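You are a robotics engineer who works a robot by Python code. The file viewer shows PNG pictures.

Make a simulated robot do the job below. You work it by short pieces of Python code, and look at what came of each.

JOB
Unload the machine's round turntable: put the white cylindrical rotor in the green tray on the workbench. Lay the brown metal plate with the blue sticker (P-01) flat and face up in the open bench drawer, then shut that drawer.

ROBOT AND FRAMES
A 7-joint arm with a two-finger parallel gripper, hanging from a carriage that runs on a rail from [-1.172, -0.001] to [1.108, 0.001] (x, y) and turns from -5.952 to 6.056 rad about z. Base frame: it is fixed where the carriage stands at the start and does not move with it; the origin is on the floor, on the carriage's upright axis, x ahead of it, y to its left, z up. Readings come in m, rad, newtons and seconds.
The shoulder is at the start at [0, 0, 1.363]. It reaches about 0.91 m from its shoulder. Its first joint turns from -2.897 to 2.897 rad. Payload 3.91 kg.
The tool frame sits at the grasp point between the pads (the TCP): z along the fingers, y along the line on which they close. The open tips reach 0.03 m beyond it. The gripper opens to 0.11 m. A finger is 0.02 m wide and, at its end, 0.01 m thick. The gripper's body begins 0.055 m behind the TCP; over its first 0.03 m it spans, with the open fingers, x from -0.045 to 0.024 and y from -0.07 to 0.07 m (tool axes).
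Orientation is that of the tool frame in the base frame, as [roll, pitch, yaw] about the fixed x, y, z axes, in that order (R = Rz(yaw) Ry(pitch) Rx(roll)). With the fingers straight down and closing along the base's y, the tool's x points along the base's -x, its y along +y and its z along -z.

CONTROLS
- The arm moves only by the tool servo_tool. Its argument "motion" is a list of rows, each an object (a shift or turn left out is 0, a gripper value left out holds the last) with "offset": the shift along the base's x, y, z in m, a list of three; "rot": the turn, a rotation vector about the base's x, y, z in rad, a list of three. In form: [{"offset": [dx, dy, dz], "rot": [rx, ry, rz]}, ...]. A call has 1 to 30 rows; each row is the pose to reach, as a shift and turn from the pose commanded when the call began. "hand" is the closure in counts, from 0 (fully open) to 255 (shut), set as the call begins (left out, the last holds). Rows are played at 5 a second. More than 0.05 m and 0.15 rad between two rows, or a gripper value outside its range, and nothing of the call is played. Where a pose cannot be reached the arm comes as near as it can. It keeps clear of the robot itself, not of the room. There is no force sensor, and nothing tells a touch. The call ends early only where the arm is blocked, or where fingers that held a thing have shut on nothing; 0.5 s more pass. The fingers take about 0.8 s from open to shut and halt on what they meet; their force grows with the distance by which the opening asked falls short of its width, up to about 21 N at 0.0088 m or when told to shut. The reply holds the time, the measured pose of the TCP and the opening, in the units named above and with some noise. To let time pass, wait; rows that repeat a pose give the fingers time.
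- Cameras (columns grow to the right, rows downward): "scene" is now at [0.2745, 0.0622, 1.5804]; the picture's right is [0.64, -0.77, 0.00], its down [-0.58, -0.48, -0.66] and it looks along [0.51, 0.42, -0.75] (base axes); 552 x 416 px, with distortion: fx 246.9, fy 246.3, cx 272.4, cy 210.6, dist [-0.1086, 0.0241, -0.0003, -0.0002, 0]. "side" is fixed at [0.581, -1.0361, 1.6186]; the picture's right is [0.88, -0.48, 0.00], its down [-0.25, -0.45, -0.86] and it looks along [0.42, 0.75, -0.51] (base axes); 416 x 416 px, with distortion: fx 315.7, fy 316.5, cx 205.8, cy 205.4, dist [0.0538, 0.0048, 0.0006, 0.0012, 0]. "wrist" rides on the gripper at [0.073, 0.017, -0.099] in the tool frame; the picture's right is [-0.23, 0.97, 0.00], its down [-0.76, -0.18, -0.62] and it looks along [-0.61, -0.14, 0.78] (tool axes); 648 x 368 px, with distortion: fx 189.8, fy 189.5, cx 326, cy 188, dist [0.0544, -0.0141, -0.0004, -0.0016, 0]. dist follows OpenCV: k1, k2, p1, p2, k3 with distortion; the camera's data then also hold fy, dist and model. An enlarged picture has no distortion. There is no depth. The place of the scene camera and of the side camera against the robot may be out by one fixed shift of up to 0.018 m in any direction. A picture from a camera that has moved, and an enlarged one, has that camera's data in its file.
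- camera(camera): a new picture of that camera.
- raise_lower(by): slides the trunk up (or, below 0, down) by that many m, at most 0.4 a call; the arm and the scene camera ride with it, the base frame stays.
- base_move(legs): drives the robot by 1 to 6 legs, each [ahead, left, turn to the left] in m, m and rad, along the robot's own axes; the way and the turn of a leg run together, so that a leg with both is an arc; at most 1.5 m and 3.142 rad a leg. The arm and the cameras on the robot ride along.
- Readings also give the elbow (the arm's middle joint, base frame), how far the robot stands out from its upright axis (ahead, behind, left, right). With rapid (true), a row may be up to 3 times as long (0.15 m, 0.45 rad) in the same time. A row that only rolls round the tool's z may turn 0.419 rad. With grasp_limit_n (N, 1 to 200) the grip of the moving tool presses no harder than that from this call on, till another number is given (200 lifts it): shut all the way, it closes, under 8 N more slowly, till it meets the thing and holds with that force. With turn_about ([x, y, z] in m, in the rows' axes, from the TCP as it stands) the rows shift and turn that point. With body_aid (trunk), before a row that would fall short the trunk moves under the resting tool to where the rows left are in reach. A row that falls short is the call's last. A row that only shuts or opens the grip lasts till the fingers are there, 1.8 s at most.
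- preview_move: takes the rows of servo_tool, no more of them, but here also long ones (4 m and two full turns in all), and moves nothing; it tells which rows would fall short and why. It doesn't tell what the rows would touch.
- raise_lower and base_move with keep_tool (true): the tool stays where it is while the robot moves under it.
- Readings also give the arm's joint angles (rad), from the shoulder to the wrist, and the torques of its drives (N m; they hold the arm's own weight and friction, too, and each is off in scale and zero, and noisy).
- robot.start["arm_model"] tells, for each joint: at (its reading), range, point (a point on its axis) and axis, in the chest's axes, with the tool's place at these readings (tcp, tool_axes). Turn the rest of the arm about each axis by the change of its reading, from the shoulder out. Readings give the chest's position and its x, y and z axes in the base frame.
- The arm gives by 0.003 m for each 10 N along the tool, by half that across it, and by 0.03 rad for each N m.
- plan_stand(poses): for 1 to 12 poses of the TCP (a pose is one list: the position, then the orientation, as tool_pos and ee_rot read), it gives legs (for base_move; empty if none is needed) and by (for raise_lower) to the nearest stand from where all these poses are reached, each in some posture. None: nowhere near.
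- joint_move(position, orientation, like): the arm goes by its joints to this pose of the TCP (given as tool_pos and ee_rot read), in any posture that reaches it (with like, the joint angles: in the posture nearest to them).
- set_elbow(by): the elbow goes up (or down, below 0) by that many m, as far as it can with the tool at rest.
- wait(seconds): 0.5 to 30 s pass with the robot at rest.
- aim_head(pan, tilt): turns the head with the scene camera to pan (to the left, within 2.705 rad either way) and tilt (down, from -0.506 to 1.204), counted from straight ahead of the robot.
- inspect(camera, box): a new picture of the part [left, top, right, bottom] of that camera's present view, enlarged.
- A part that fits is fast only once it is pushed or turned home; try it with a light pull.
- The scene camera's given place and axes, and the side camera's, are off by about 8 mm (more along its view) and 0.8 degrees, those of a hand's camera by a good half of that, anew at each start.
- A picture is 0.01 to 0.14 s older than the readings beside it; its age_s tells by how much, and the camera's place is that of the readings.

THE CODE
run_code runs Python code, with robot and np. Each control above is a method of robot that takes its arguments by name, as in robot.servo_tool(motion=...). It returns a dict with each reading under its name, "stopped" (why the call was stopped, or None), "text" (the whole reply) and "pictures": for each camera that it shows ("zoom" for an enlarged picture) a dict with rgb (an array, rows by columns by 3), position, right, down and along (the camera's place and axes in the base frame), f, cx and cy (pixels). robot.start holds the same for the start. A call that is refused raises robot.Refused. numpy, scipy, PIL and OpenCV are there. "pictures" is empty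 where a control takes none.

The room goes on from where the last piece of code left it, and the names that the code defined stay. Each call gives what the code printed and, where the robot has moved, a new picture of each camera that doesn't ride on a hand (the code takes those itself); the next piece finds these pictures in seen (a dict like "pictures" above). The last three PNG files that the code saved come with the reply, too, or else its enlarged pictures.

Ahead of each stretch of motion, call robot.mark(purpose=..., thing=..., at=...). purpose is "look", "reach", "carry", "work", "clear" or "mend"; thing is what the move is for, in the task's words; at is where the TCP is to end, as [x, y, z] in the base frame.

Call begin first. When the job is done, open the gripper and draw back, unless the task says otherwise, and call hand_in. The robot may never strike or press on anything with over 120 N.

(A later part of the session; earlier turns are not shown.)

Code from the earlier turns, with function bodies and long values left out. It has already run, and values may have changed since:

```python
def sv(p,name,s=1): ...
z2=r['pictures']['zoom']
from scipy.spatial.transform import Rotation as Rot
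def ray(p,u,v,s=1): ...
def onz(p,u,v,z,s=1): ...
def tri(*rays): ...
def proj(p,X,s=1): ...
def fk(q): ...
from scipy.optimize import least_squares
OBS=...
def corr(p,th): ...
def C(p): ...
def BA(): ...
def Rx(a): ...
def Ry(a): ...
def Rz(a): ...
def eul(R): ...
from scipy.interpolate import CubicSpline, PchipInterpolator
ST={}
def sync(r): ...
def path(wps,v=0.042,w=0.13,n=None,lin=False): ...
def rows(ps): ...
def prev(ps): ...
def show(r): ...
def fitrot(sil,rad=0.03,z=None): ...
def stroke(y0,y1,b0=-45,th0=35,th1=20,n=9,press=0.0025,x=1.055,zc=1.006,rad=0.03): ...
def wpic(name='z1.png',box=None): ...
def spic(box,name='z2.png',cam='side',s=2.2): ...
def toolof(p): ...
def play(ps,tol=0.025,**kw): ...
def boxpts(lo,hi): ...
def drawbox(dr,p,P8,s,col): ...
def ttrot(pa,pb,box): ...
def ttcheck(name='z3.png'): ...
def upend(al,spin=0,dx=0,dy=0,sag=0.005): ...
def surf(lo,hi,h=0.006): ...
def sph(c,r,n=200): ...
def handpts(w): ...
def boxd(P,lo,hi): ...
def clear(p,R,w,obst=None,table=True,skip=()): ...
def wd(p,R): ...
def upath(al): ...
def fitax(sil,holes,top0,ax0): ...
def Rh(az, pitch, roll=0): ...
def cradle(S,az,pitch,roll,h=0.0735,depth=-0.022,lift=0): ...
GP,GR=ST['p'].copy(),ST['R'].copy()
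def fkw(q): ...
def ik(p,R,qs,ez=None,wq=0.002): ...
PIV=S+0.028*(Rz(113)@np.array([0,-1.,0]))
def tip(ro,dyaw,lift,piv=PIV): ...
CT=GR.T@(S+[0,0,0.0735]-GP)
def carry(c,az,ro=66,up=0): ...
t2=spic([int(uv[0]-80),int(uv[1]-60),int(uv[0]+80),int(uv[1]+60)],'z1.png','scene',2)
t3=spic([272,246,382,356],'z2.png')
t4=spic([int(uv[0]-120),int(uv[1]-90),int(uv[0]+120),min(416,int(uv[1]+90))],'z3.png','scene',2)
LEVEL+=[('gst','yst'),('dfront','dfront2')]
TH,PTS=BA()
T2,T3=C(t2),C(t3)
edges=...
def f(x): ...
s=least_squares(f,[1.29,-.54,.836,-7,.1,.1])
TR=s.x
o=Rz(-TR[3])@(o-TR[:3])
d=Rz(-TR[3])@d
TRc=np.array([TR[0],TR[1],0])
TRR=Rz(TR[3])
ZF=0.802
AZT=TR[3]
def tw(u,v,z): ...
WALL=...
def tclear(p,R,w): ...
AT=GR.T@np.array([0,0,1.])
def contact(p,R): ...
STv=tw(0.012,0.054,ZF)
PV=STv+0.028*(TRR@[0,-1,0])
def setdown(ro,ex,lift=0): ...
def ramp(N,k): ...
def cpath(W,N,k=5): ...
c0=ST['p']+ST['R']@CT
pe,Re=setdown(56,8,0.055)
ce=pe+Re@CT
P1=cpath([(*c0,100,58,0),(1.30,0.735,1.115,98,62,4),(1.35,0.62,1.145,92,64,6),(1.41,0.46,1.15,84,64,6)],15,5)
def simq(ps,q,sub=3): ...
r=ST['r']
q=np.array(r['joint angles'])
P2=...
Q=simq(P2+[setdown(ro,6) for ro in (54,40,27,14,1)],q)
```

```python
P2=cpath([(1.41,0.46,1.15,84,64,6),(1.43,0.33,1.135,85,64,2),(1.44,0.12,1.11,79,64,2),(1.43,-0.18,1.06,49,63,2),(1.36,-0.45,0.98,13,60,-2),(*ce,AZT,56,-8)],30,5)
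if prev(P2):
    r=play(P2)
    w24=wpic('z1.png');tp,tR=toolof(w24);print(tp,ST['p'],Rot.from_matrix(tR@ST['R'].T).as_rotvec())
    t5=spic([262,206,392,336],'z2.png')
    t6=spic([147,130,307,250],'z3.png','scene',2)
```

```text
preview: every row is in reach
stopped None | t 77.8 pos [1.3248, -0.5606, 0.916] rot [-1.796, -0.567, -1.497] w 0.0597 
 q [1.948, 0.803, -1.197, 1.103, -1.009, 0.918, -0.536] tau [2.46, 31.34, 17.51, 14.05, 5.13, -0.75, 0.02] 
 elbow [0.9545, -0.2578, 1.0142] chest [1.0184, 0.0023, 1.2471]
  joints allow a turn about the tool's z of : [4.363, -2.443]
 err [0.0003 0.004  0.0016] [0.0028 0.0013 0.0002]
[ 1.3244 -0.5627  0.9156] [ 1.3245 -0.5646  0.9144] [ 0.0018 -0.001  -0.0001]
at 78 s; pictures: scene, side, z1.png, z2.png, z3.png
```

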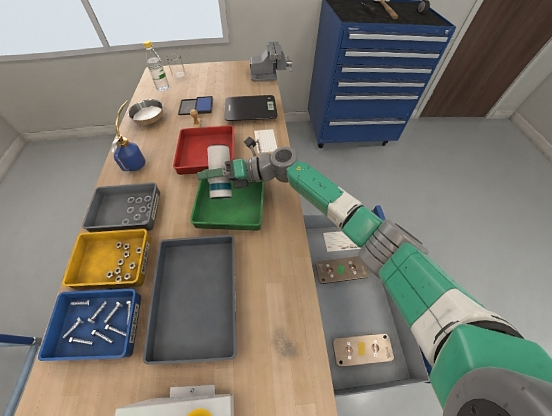

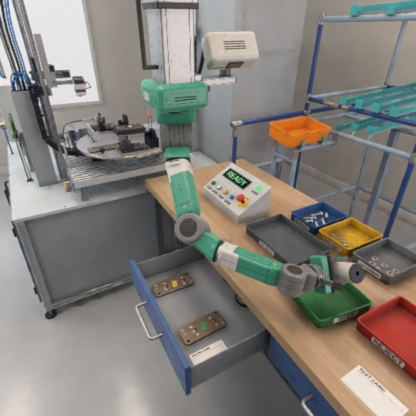

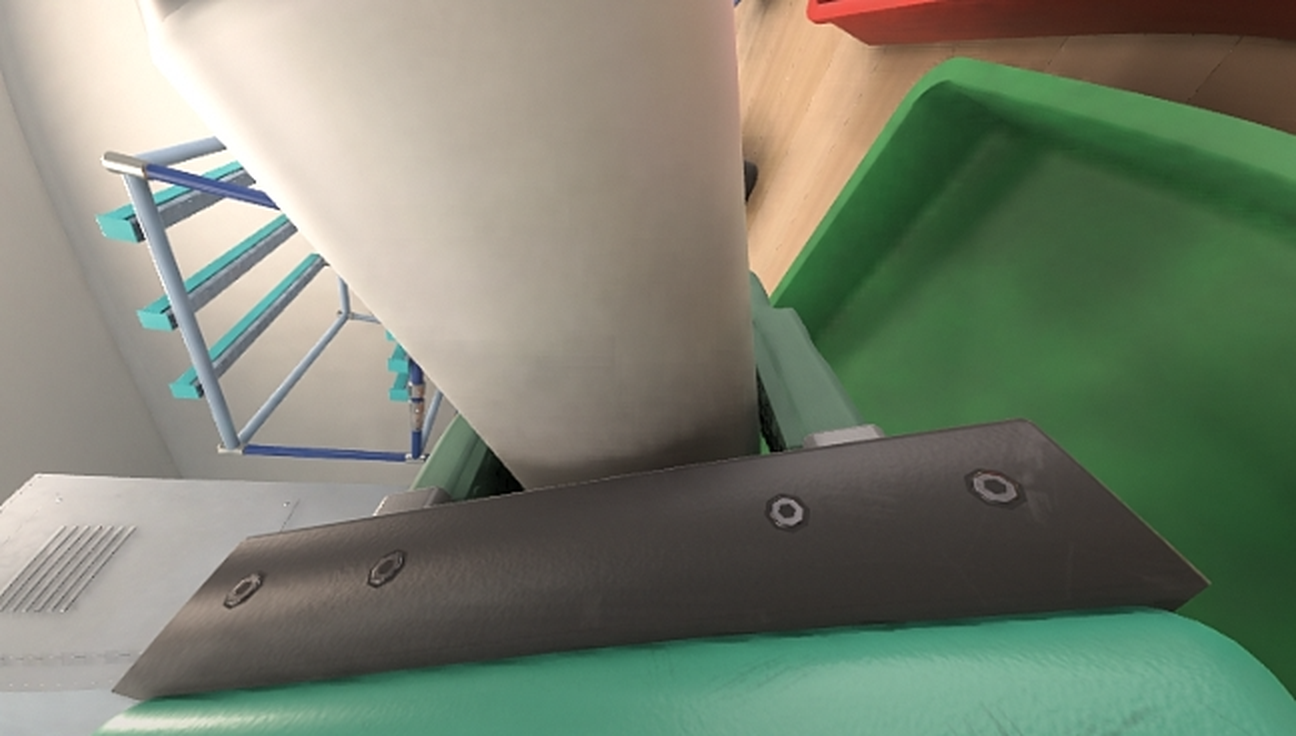

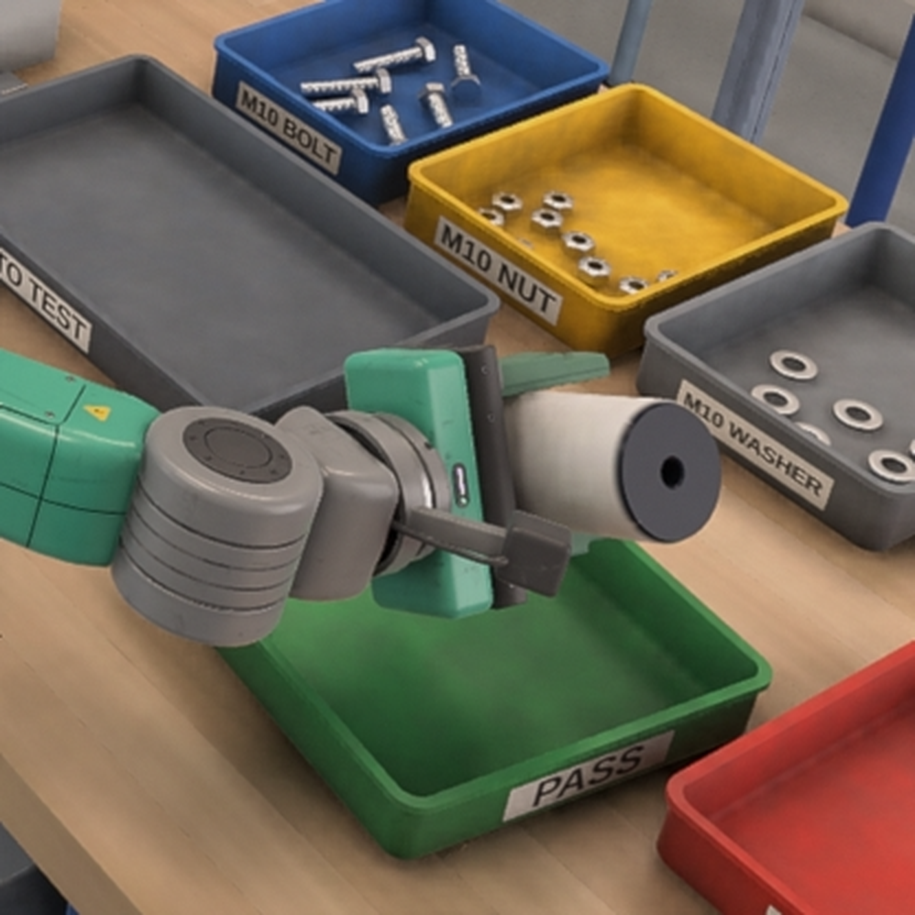

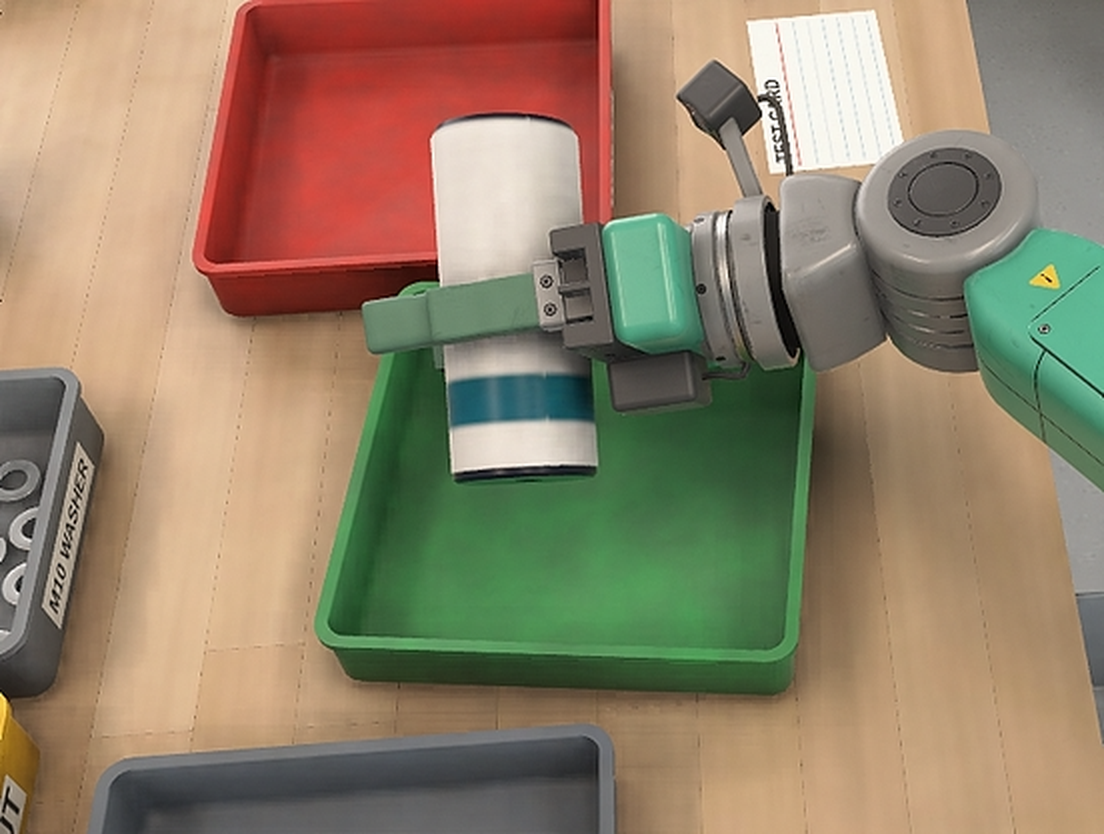

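```python
top,ax=fitax([(w24,165,75,2),(w24,520,487,2),(w24,734,10,2),(w24,758,450,2),(t6,430,145,2),(t6,452,465,2),(t6,579,140,2),(t6,598,462,2)],[(t5,672,471,2.2)],tp+tR@(CT+.0735*AT),tR@AT)
print('in tool',tR.T@(top-tp),tR.T@ax,'was',CT+.0735*AT,AT)
W=C(w24)
for uv in [(1000,61),(1280,130),(900,104),(775,292)]: print(TRR.T@(onz(W,*uv,0.838,2)-TRc))
STv=tw(0.004,0.053,ZF);PV=STv+0.028*(TRR@[0,-1,0])
_h=handpts
def handpts(w):
    D=_h(w);a=np.linspace(0,6.28,40);D['link']=np.array([[.048*np.cos(t),.048*np.sin(t),z] for t in a for z in np.linspace(-.138,-.18,6)]);return D
for ro,ex in [(51,9),(45,9),(30,7),(15,6),(0,5)]: print(ro,tclear(*setdown(ro,ex),.06))
```

```text
res [-0.     -0.0001 -0.0005 -0.0001 -0.0004 -0.0004 -0.0004  0.0007  0.0003
  0.0002 -0.0003  0.0001]
in tool [ 0.0763 -0.0002 -0.0238] [ 0.9981  0.0083 -0.0612] was [ 0.0787  0.     -0.0259] [ 0.9962  0.     -0.0872]
[ 0.0812 -0.1059  0.838 ]
[ 0.0185 -0.1053  0.838 ]
[ 0.107 -0.091  0.838]
[ 0.1059 -0.0151  0.838 ]
51 (0.0094, 'link', 'u-')
45 (0.0122, 'link', 'u-')
30 (0.0151, 'link', 'u-')
15 (0.0153, 'link', 'u-')
0 (0.0134, 'link', 'u-')
at 78 s; pictures: none, as the robot has not moved
```

```python
AT=np.array([0.9981,0.003,-0.0612]);AT/=np.linalg.norm(AT);CT=np.array([0.0763,0,-0.0238])-0.0735*AT
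ps=[setdown(ro,ex,l) for ro,ex,l in [(56,8,.052),(55.5,8,.044),(55,8.3,.033),(54,8.6,.022),(53,9,.013),(52,9,.007),(51.5,9,.003),(51,9,0),(50,9,-.002)]]
d0=ST['p']-setdown(56,8,.055)[0];ps=[(p+d0*max(0,1-(i+1)/3),R) for i,(p,R) in enumerate(ps)]
robot.mark(purpose='carry',thing='white cylindrical rotor',at=[float(x) for x in ps[-1][0]])
r=play(ps)
w25=wpic('z1.png');tp,tR=toolof(w25);print(tp,ST['p'],Rot.from_matrix(tR@ST['R'].T).as_rotvec(),contact(tp,tR))
t5=spic([262,226,382,346],'z2.png')
t6=spic([147,130,307,250],'z3.png','scene',2)
```

```text
stopped None | t 80.1 pos [1.3188, -0.5584, 0.8642] rot [-1.846, -0.652, -1.452] w 0.0597 
 q [1.904, 0.759, -1.168, 0.976, -1.009, 0.953, -0.745] tau [2.38, 28.56, 12.44, 10.19, 3.44, -0.15, -0.35] 
 elbow [0.9653, -0.2512, 1.0009] chest [1.019, 0.0019, 1.2482]
  joints allow a turn about the tool's z of : [4.538, -2.269]
 err [-0.     -0.0001  0.0023] [0.0149 0.0042 0.0006]
[ 1.3185 -0.5584  0.8633] [ 1.3188 -0.5583  0.8619] [0.0129 0.0025 0.0019] [ 1.2982 -0.5192  0.8019]
at 80 s; pictures: scene, side, z1.png, z2.png, z3.png
```

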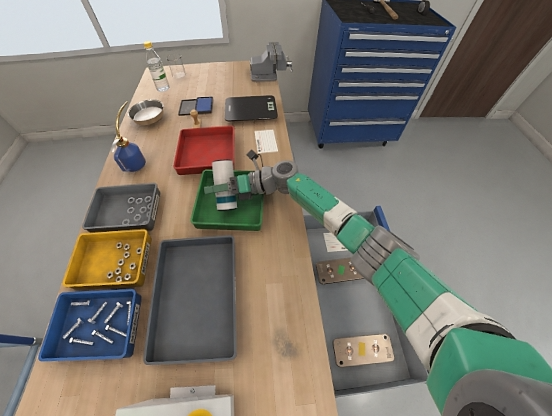

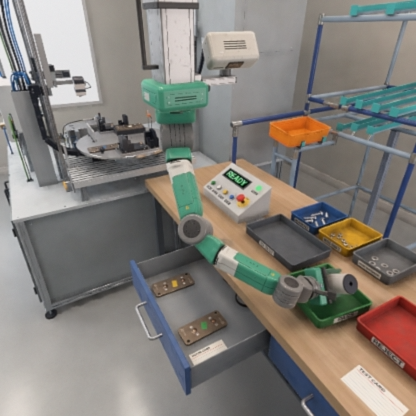

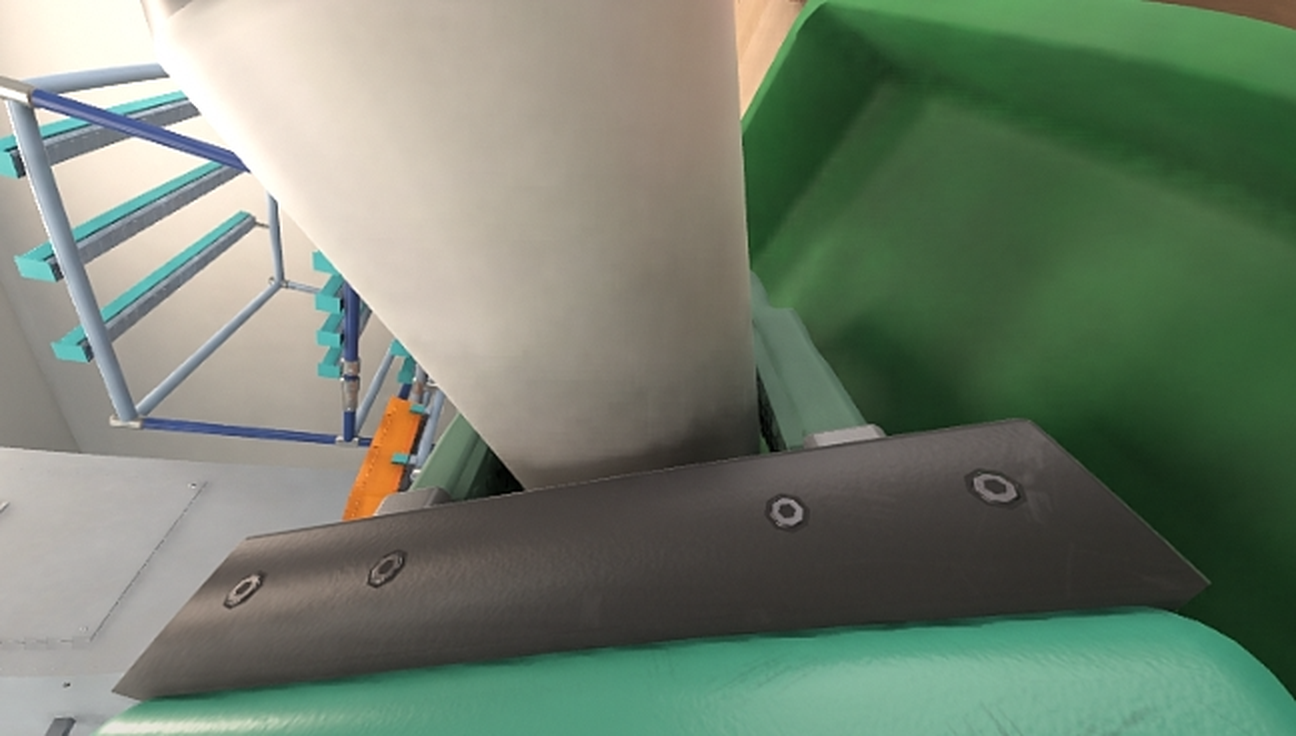

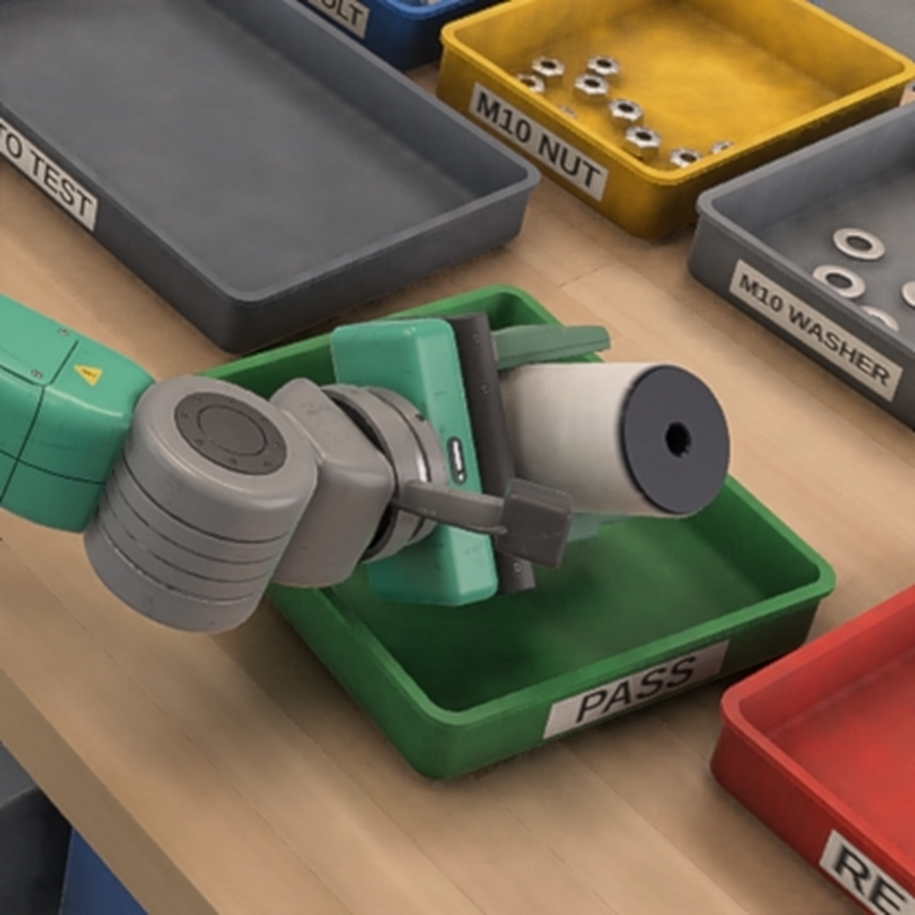

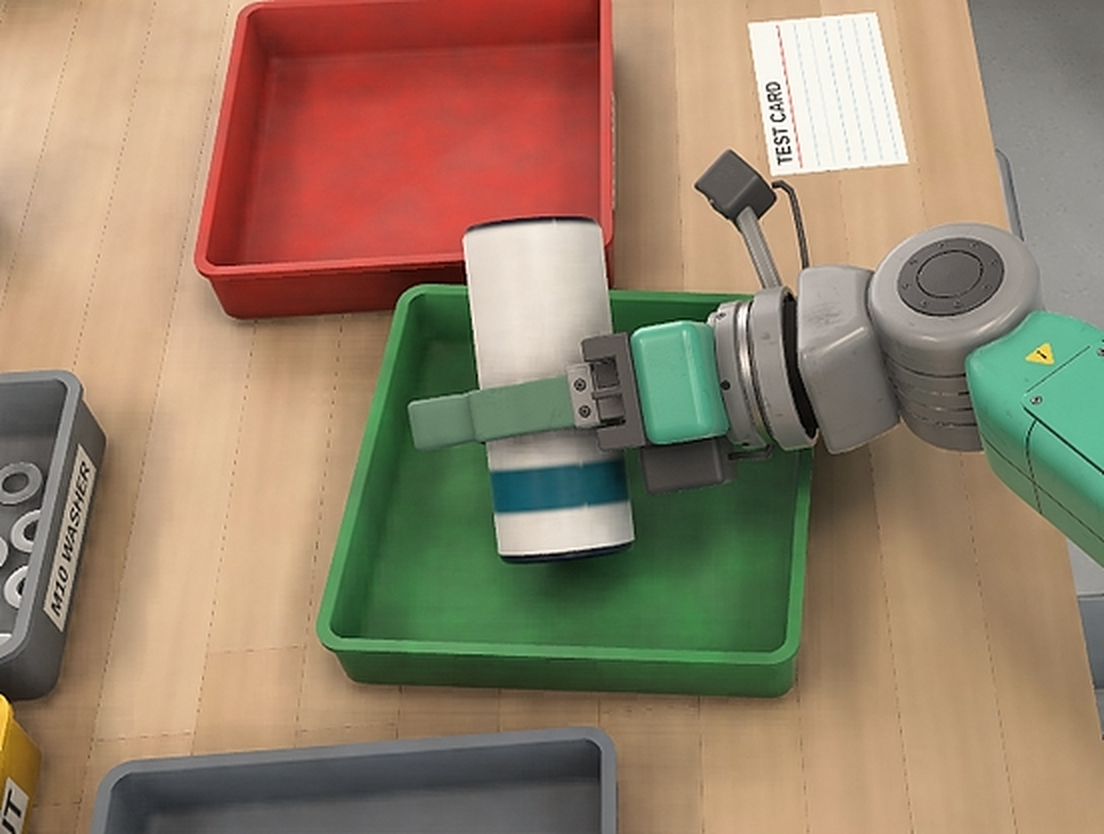

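```python
ps=[setdown(ro,np.interp(ro,[0,15,30,45],[4,6,7.3,9]),-0.002+0.001*(1-ro/50)) for ro in (48,43,37,31,25,19,14,9,5)]
Sf=STv+TRR@[0,0.0,0]
pf,Rf=cradle(Sf,AZT,9,0,h=0.0703,depth=-0.0192)
ps+=[((ps[-1][0]*.45+pf*.55)+[0,0,.0003],setdown(2,4)[1]),(pf,Rf)]
print([p for p,R in ps[-4:]],tclear(pf,Rf,.074))
robot.mark(purpose='carry',thing='white cylindrical rotor',at=[float(x) for x in pf])
if prev(ps): r=play(ps)
w26=wpic('z1.png');tp,tR=toolof(w26);print(tp,ST['p'],Rot.from_matrix(tR@ST['R'].T).as_rotvec())
t5=spic([262,216,382,336],'z2.png')
t6=spic([147,130,307,250],'z3.png','scene',2)
```

```text
[array([ 1.3215, -0.5081,  0.8721]), array([ 1.3213, -0.5033,  0.8715]), array([ 1.3187, -0.4997,  0.8706]), array([ 1.3166, -0.4967,  0.8693])] (0.0107, 'flange', 'u-')
preview: every row is in reach
stopped None | t 82.9 pos [1.3143, -0.4973, 0.869] rot [-3.139, -1.423, -0.124] w 0.0597 
 q [2.145, 0.513, -1.208, 1.339, -1.257, 0.892, -1.492] tau [0.99, 16.52, 8.12, 11.11, 2.68, -0.73, 0.25] 
 elbow [0.947, -0.1744, 0.9416] chest [1.0186, 0.0015, 1.2481]
  joints allow a turn about the tool's z of : [5.76, -1.571]
 err [-0.0023 -0.0006 -0.0003] [-0.0008 -0.0093  0.0016]
[ 1.3151 -0.4972  0.8694] [ 1.3166 -0.4967  0.8693] [-0.     -0.0083  0.0028]
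at 83 s; pictures: scene, side, z1.png, z2.png, z3.png
```

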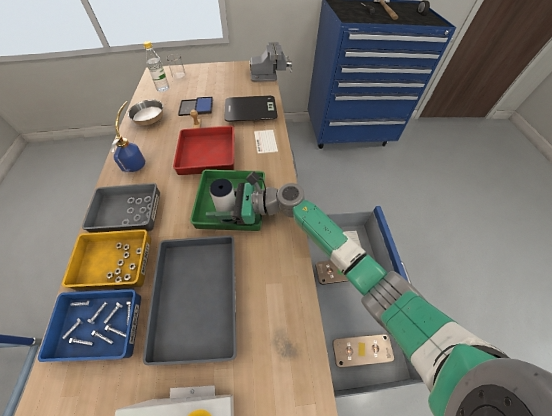

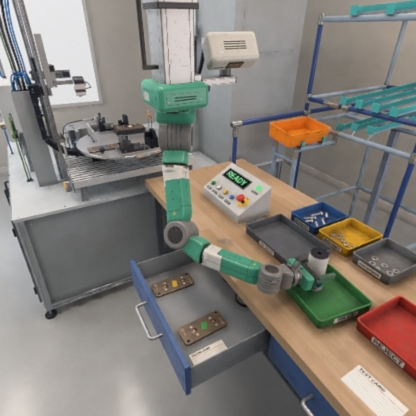

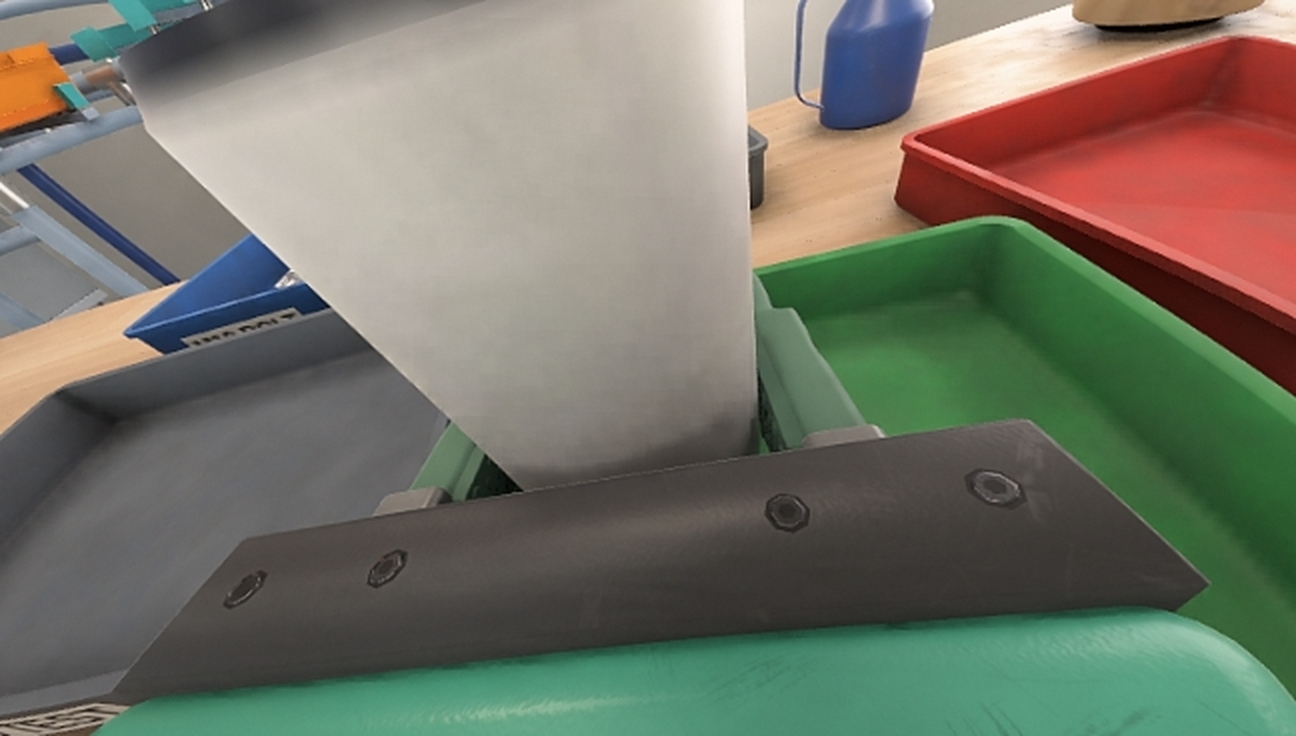

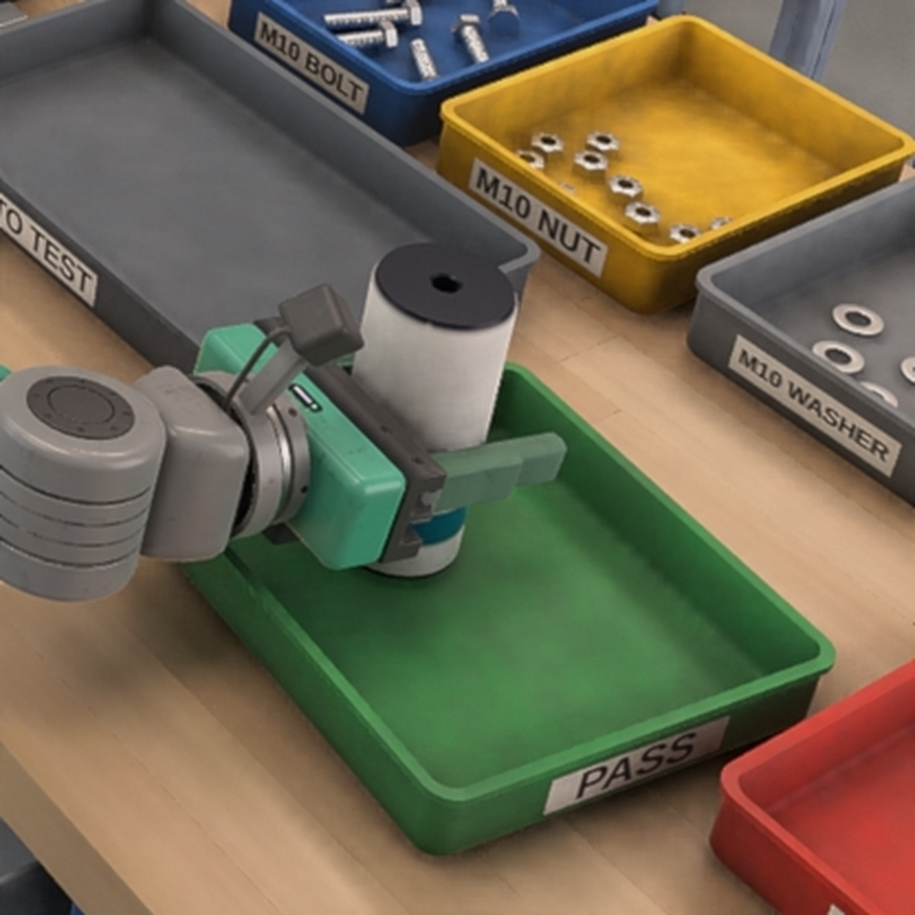

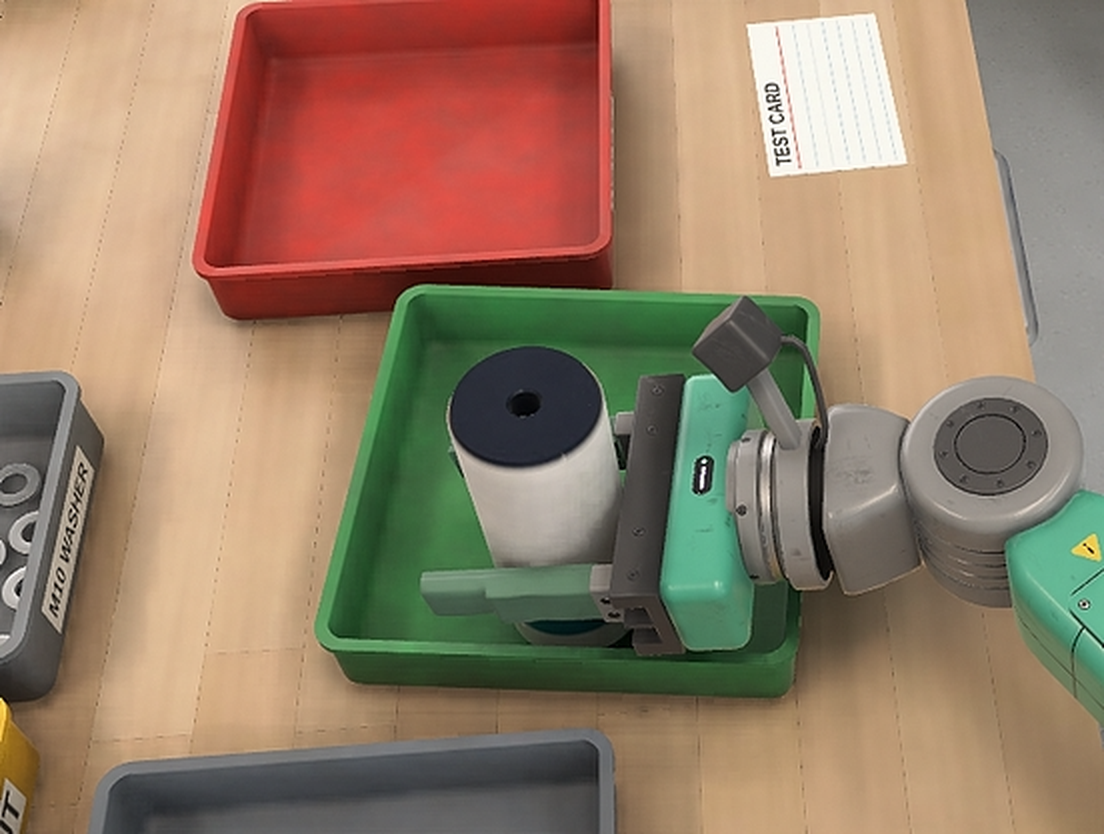

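```python
top,ax=fitax([(w26,152,136,2),(w26,520,487,2),(w26,744,10,2),(w26,757,420,2),(t6,452,435,2),(t6,492,560,2),(t6,610,420,2),(t6,621,500,2),(t5,365,300,2.2),(t5,512,325,2.2),(t5,459,555,2.2)],[(t5,446,284,2.2),(t6,523,403,2)],[1.3,-.5,.95],[0,0,1.])
print(top,ax,TRR.T@(top-TRc))
S2=np.array([top[0],top[1],ZF])-0.147*np.array([ax[0],ax[1],0]);print(S2,TRR.T@(S2-TRc))
HG,DG,PG=0.121,0.007,0.0
def lay(al,spin,du=0,dv=0,sag=0,S=None):
    # rotor inclined by al, head toward -v; spin = angle of the hand from the upper side of the rotor
    S=S2 if S is None else S
    p0,R0=cradle(np.zeros(3),spin,PG,0,h=HG,depth=DG)
    M=Rz(AZT-90)@Ry(90-al);e=np.array([0.029,0,0])
    return S+Rz(AZT-90)@e+TRR@[du,dv,0]+M@(p0-e)+[0,0,sag],M@R0
def lpath(al):
    sp=np.interp(al,[0,15,50,80,90],[0,0,22,50,52]);t=np.clip((52-al)/30,0,1)
    return lay(al,sp,du=0.028*np.radians(50-min(sp,50)),dv=0.047*(3*t*t-2*t**3),sag=np.interp(al,[0,45,68,90],[.002,.0015,0,0]))
als=[88,84,79,73,67,61,56,51,46,41,36,31,26,21,16,12,8,5,2.5,1,0]
up=[cradle(S2,AZT-38*t**1.5,9-9*t**2,0,h=0.0703+(HG-0.0703)*min(1,1.25*t),depth=-0.0192+(DG+0.0192)*t**2) for t in [0.08,0.22,0.4,0.58,0.76,0.91,1]]
ps=[lpath(a) for a in als]
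print(min(tclear(p,R,.074) for p,R in up),min(tclear(p,R,.06) for p,R in ps),tclear(*ps[-1],.075))
r=ST['r'];ch=np.array(r['chest position']);Q=simq(up+ps,np.array(r['joint angles']))
for qq in Q[::3]: print(qq.round(2),fkw(qq)[2][3].round(3))
prev(up+ps)
```

```text
res [ 0.     -0.0006 -0.0005 -0.0003 -0.0003 -0.0006 -0.0005  0.0006  0.0001
  0.0006 -0.0006 -0.0001  0.0003 -0.0001  0.0003  0.0003  0.0003 -0.0002]
[ 1.2965 -0.4949  0.9471] [-0.0064 -0.0057  1.    ] [0.0028 0.0524 0.9471]
[ 1.2974 -0.494   0.802 ] [0.0036 0.0533 0.802 ]
(0.013, 'motor', 'u-') (0.008, 'f+', 'floor') (0.008, 'f+', 'floor')
[ 2.16  0.51 -1.22  1.37 -1.28  0.88 -1.47] [ 0.944 -0.17   0.943]
[ 2.37  0.35 -1.33  1.63 -1.57  0.65 -1.21] [ 0.948 -0.115  0.917]
[ 2.68 -0.21 -1.3   1.81 -1.99  0.67 -1.28] [ 1.091 -0.004  0.898]
[ 2.99 -0.24 -1.59  1.83 -2.29  0.74 -0.9 ] [ 1.108 -0.023  0.903]
[ 3.18 -0.64 -1.63  1.81 -3.01  0.9  -0.56] [ 1.229 -0.046  0.963]
[ 3.32 -0.9  -1.66  1.66 -3.55  0.98 -0.36] [ 1.288 -0.088  1.03 ]
[ 3.42 -1.04 -1.68  1.5  -3.94  1.1  -0.14] [ 1.305 -0.12   1.072]
[ 3.62 -1.13 -1.74  1.13 -4.25  1.25  0.09] [ 1.287 -0.184  1.102]
[ 3.84 -1.19 -1.75  0.79 -4.33  1.33  0.2 ] [ 1.247 -0.243  1.122]
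[ 3.99 -1.22 -1.76  0.53 -4.36  1.35  0.3 ] [ 1.21  -0.277  1.132]
preview: every row is in reach
at 83 s; pictures: scene, side
```

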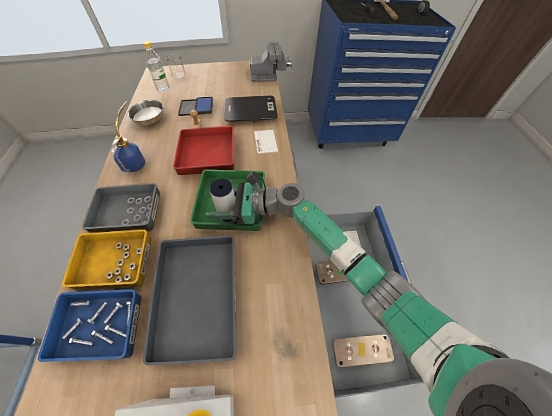

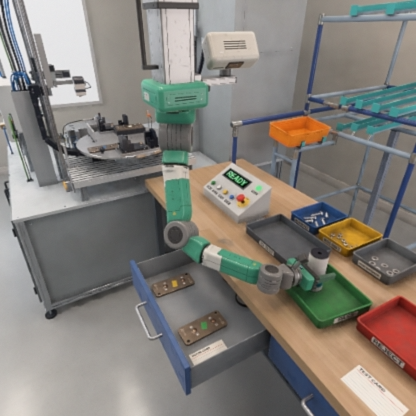

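```python
q=np.array(ST['r']['joint angles'])
for ez in (1.13,1.2):
    qe=q.copy()
    for z in np.linspace(.95,ez,8): qe=ik(ST['p'],ST['R'],qe,ez=z)
    Q=simq(up+ps,qe);print('ez',ez)
    for qq in Q[::4]: print(qq.round(2),fkw(qq)[2][3].round(3))
```

```text
ez 1.13
[ 2.01  1.3  -2.24  1.37  0.77  0.61 -2.67] [ 0.901 -0.315  1.131]
[ 2.44  0.79 -1.85  1.73  0.83  0.02 -3.21] [ 0.853 -0.184  0.992]
[ 2.66  0.33 -1.72  1.82  0.61 -0.27 -3.34] [ 0.938 -0.081  0.91 ]
[ 1.99  0.31 -1.05  1.8   0.03 -0.83 -2.58] [ 0.995 -0.128  0.916]
[ 1.71  0.58 -0.92  1.61  0.09 -1.29 -2.27] [ 1.016 -0.216  0.964]
[ 1.51  0.79 -0.82  1.28  0.3  -1.56 -2.2 ] [ 1.059 -0.266  1.015]
[ 1.35  0.98 -0.72  0.76  0.52 -1.54 -2.33] [ 1.109 -0.298  1.074]
ez 1.2
[ 1.71  1.54 -2.67  1.37  1.42  0.96 -2.92] [ 0.982 -0.351  1.204]
[ 1.92  1.53 -2.47  1.73  1.97  0.91 -3.54] [ 0.917 -0.339  1.205]
[ 1.96  1.47 -2.4   1.82  2.27  1.02 -3.76] [ 0.907 -0.333  1.186]
[ 1.85  1.6  -2.28  1.8   3.02  0.92 -3.86] [ 0.944 -0.348  1.233]
[ 1.66  1.74 -2.3   1.61  3.82  0.76 -4.1 ] [ 1.011 -0.354  1.282]
[ 1.53  1.69 -2.29  1.28  4.64  0.81 -4.73] [ 1.059 -0.353  1.265]
[ 1.43  1.47 -2.13  0.77  4.98  1.07 -5.27] [ 1.098 -0.343  1.193]
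at 83 s; pictures: none, as the robot has not moved
```

```python
def lrow(al,sp,t): return lay(al,sp,du=0.029*np.radians(88-sp),dv=0.047*t,sag=np.interp(al,[0,45,68,90],[.002,.0015,0,0]))
A_=[(88,88,0),(84,88,0),(78,88,0),(72,87,0),(66,84,0),(61,79,0),(57,73,0),(53,66,0),(50,59,0),(47,52,0),(45,45,0),(43,38,0),(41.5,32,0),(40.5,28,0),(40,26,0)]
B_=[(39,25,.03),(37,22,.12),(34.5,19,.27),(32,16,.44),(29.5,13,.61),(27,10,.77),(24.5,8,.9),(22,6,.97),(19,4,1),(15,3,1),(11,2,1),(7,1,1),(4,0,1),(1.5,0,1),(0,0,1)]
up=[cradle(S2,AZT-2*t,9-9*t**2,0,h=0.0703+(HG-0.0703)*min(1,1.25*t),depth=-0.0192+(DG+0.0192)*t**2) for t in [0.1,0.3,0.55,0.78,0.93,1]]
ps=[lrow(*a) for a in A_+B_]
print(min(tclear(p,R,.074) for p,R in up),min(tclear(p,R,.06) for p,R in ps),max(wd(*x) for x in ps))
for ez in (None,1.0,1.05):
    qe=q.copy()
    if ez:
        for z in np.linspace(.95,ez,5): qe=ik(ST['p'],ST['R'],qe,ez=z)
    Q=simq(up+ps,qe);print('ez',ez)
    for qq in Q[::5]: print(qq.round(2),fkw(qq)[2][3].round(3))
```

```text
(0.0138, 'motor', 'u-') (0.0024, 'f-', 'u+') 0.7081
ez None
[ 2.16  0.51 -1.22  1.36 -1.27  0.89 -1.47] [ 0.943 -0.172  0.945]
[ 2.25  0.44 -1.18  1.47 -1.2   0.94 -1.49] [ 0.94  -0.148  0.933]
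[ 2.15  0.58 -1.16  1.33 -1.1   0.84 -1.1 ] [ 0.932 -0.191  0.959]
[ 2.18  0.76 -1.42  1.57 -2.24  0.53  0.48] [ 0.906 -0.223  0.994]
[ 1.9   0.78 -1.24  1.55 -2.76  1.05  0.99] [ 0.966 -0.255  1.004]
[ 1.73  0.88 -1.19  1.41 -2.69  1.32  1.11] [ 1.005 -0.283  1.032]
[ 1.54  1.   -1.1   1.07 -2.48  1.46  1.05] [ 1.061 -0.306  1.07 ]
[ 1.13  1.25 -0.94  0.09 -2.21  1.3   0.63] [ 1.191 -0.299  1.158]
ez 1.0
[ 2.22  0.82 -1.66  1.37 -0.72  0.61 -1.71] [ 0.891 -0.224  1.002]
[ 2.35  0.75 -1.62  1.47 -0.67  0.66 -1.75] [ 0.874 -0.196  0.987]
[ 2.23  0.87 -1.6   1.34 -0.51  0.62 -1.4 ] [ 0.881 -0.233  1.017]
[ 2.07  1.36 -2.03  1.57 -0.24 -0.22 -0.84] [ 0.882 -0.316  1.157]
[ 1.66  1.75 -2.37  1.54  0.5  -0.52 -0.8 ] [ 1.01  -0.354  1.284]
[ 1.41  1.85 -2.6   1.4   1.3  -0.46 -1.18] [ 1.092 -0.342  1.316]
[ 1.4   1.67 -2.41  1.05  1.87 -0.79 -1.86] [ 1.102 -0.346  1.256]
[ 1.23  1.38 -2.21  0.35  2.12 -1.18 -2.39] [ 1.158 -0.315  1.158]
ez 1.05
[ 2.17  1.02 -1.89  1.37 -0.15  0.52 -2.07] [ 0.879 -0.263  1.052]
[ 2.3   0.97 -1.85  1.47 -0.13  0.57 -2.11] [ 0.851 -0.236  1.04 ]
[ 2.19  1.07 -1.85  1.34  0.06  0.57 -1.77] [ 0.867 -0.268  1.068]
[ 2.12  1.23 -1.9   1.57  0.28 -0.22 -1.5 ] [ 0.873 -0.298  1.118]
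[ 1.88  1.4  -1.92  1.54  0.58 -0.75 -1.42] [ 0.942 -0.34   1.175]
[ 1.73  1.45 -1.92  1.4   0.94 -0.94 -1.53] [ 0.994 -0.351  1.194]
[ 1.56  1.4  -1.85  1.05  1.31 -1.11 -1.85] [ 1.055 -0.347  1.179]
[ 1.27  1.29 -1.69  0.35  1.59 -1.27 -2.36] [ 1.154 -0.314  1.147]
at 83 s; pictures: none, as the robot has not moved
```

```python
DG=0.0145
def lrow(al,sp,t): return lay(al,sp,du=0.029*np.radians(88-sp)-0.014*t,dv=0.047*t,sag=np.interp(al,[0,45,68,90],[.002,.0015,0,0]))
A_=[(88,88,0),(84,88,0),(78,88,0),(72,88,0),(66,87,0),(60,84,0),(55,79,0),(51,73,0),(48,66,0),(45,59,0),(43,52,0),(41,45,0),(39.5,39,0),(38.5,34,0),(38,32,0)]
B_=[(37.3,31,.03),(35.5,28,.12),(33.5,25,.27),(31.3,22,.44),(29,20,.61),(27,19,.77),(24.5,18,.9),(22,17,.97),(19,16,1),(15,16,1),(11,16,1),(7,16,1),(4,16,1),(1.5,16,1),(0,16,1)]
up=[cradle(S2,AZT-2*t,9-9*t**2,0,h=0.0703+(HG-0.0703)*min(1,1.25*t),depth=-0.0192+(DG+0.0192)*t**2.5) for t in [0.1,0.3,0.55,0.78,0.93,1]]
ps=[lrow(*a) for a in A_+B_]
print(min(tclear(p,R,.074) for p,R in up),min(tclear(p,R,.06) for p,R in ps[:-3]),tclear(*ps[-1],.07),max(wd(*x) for x in ps))
Q=simq(up+ps,q)
for qq in Q[::5]: print(qq.round(2),fkw(qq)[2][3].round(3))
robot.mark(purpose='reach',thing='white cylindrical rotor',at=[float(x) for x in up[-1][0]])
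if Q[:,4].min()>-2.7 and prev(up+ps):
    r=play([(ST['p'],ST['R'])],hand=86)
    r=play(up)
    w27=wpic('z1.png');tp,tR=toolof(w27);print(tp,ST['p'],Rot.from_matrix(tR@ST['R'].T).as_rotvec())
```

```text
(0.0139, 'motor', 'u-') (0.0186, 'f+', 'floor') (0.0038, 'f+', 'floor') 0.6675
[ 2.16  0.51 -1.21  1.36 -1.27  0.89 -1.47] [ 0.943 -0.172  0.945]
[ 2.28  0.44 -1.19  1.48 -1.2   0.95 -1.49] [ 0.937 -0.145  0.932]
[ 2.14  0.59 -1.13  1.29 -1.05  0.92 -1.15] [ 0.932 -0.195  0.962]
[ 2.22  0.89 -1.56  1.5  -1.74  0.37  0.16] [ 0.88  -0.241  1.025]
[ 2.    0.87 -1.38  1.56 -2.58  0.91  1.01] [ 0.934 -0.265  1.024]
[ 1.89  0.93 -1.35  1.51 -2.54  1.18  1.13] [ 0.96  -0.286  1.044]
[ 1.78  0.99 -1.27  1.29 -2.3   1.28  1.05] [ 0.988 -0.302  1.061]
[ 1.61  1.05 -1.15  0.87 -2.03  1.31  0.82] [ 1.038 -0.316  1.085]
preview: every row is in reach
stopped None | t 83.6 pos [1.3153, -0.4981, 0.869] rot [3.133, -1.418, -0.113] w 0.0736 
 q [2.147, 0.517, -1.213, 1.342, -1.265, 0.887, -1.484] tau [1.53, 13.66, 5.26, 5.87, 0.97, -0.6, 0.23] 
 elbow [0.9456, -0.1761, 0.9465] chest [1.02, 0.0012, 1.2479]
  joints allow a turn about the tool's z of : [5.76, -1.571]
 err [-0.0013 -0.0014 -0.0003] [-0.0018 -0.0041  0.0015]
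stopped None | t 85.9 pos [1.2803, -0.4894, 0.9237] rot [-2.43, -1.568, -0.872] w 0.0736 
 q [2.299, 0.428, -1.194, 1.496, -1.234, 0.955, -1.468] tau [1.77, 11.26, 5.16, 6.13, 1.07, -0.44, 0.13] 
 elbow [0.9374, -0.1425, 0.9295] chest [1.0202, 0.0014, 1.2477]
  joints allow a turn about the tool's z of : [5.934, -1.571]
 err [-0.0028  0.0023  0.0007] [ 0.0021  0.0018 -0.0025]
[ 1.2812 -0.4906  0.9246] [ 1.2831 -0.4917  0.923 ] [ 0.0003 -0.     -0.0006]
at 86 s; pictures: scene, side, z1.png
```

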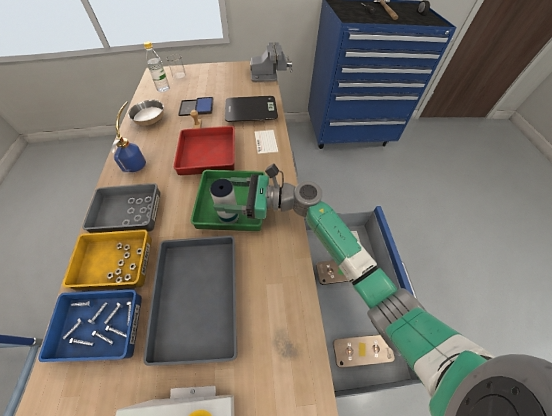

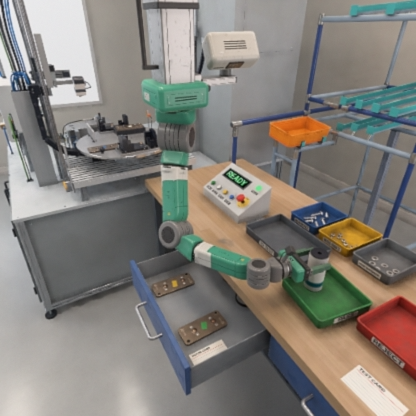

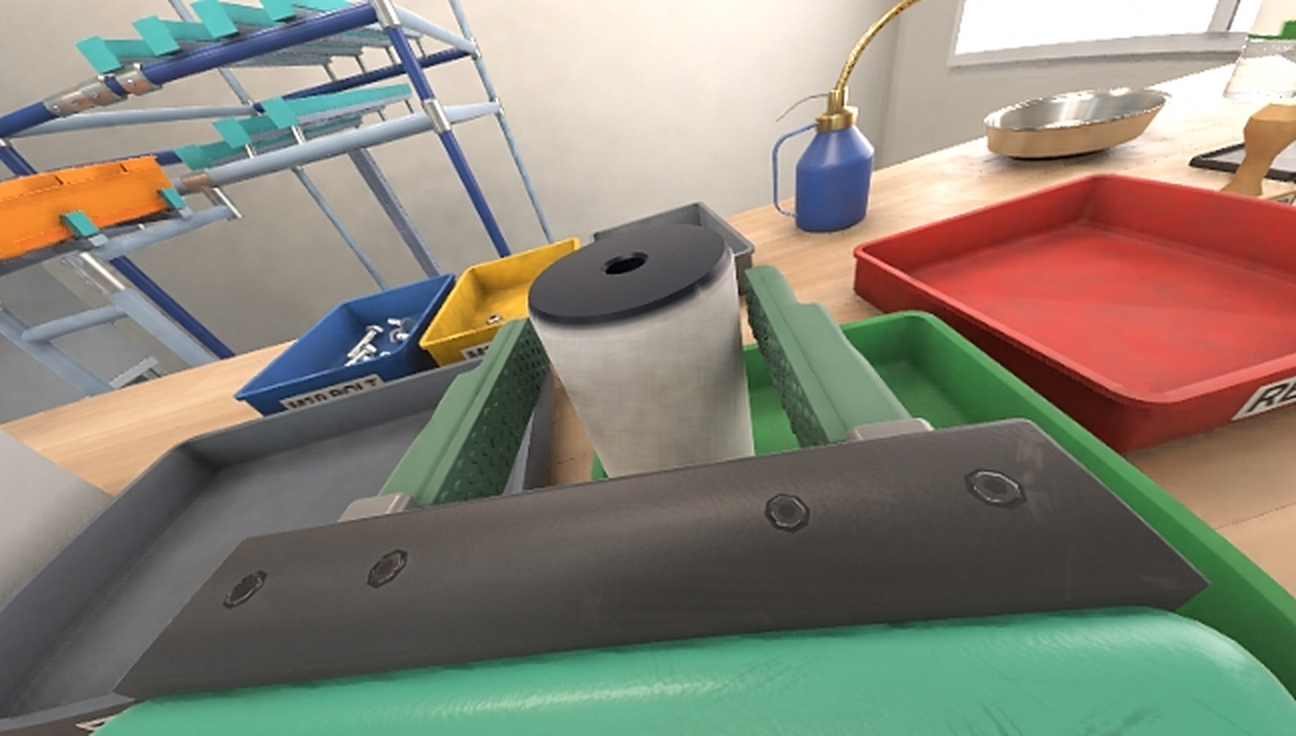

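```python
ST['p']=ST['p']+np.array([-0.0022,0.0014,0.001])
r=play([up[-1]],hand=255)
psA=[lrow(*a) for a in A_]
robot.mark(purpose='carry',thing='white cylindrical rotor',at=[float(x) for x in ps[-1][0]])
if 0.057<r['gripper_width']<0.062 and prev(psA):
    r=play(psA)
w28=wpic('z1.png',box=[200,100,450,241]);tp,tR=toolof(w28);print(tp,ST['p'],Rot.from_matrix(tR@ST['R'].T).as_rotvec())
t5=spic([262,216,382,336],'z2.png')
t6=spic([147,130,307,250],'z3.png','scene',2)
```

```text
stopped None | t 86.8 pos [1.2806, -0.4927, 0.9239] rot [-0.563, -1.567, -2.739] w 0.0598 
 q [2.288, 0.431, -1.187, 1.485, -1.223, 0.953, -1.475] tau [0.09, 8.86, 1.98, 3.29, -0.24, -0.31, 0.09] 
 elbow [0.9389, -0.1439, 0.9334] chest [1.0198, 0.0008, 1.2478]
  joints allow a turn about the tool's z of : [5.934, -1.571]
 err [-0.0025 -0.001   0.0009] [ 0.0015 -0.0035 -0.0025]
preview: every row is in reach
stopped None | t 90.1 pos [1.3056, -0.597, 0.907] rot [-2.585, -0.655, -1.699] w 0.0596 
 q [1.99, 0.876, -1.382, 1.541, -2.587, 0.916, 1.023] tau [0.92, 19.86, 10.77, 7.23, -0.21, -1.84, 0.01] 
 elbow [0.936, -0.2669, 1.0243] chest [1.0202, 0.0008, 1.2475]
  joints allow a turn about the tool's z of : [2.443, -5.585]
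 err [-0.0002 -0.0023 -0.0036] [ 0.0083  0.0005 -0.0064]
[ 1.305  -0.5983  0.906 ] [ 1.3058 -0.5947  0.9106] [ 0.0075 -0.0006 -0.0062]
at 90 s; pictures: scene, side, z1.png, z2.png, z3.png
```

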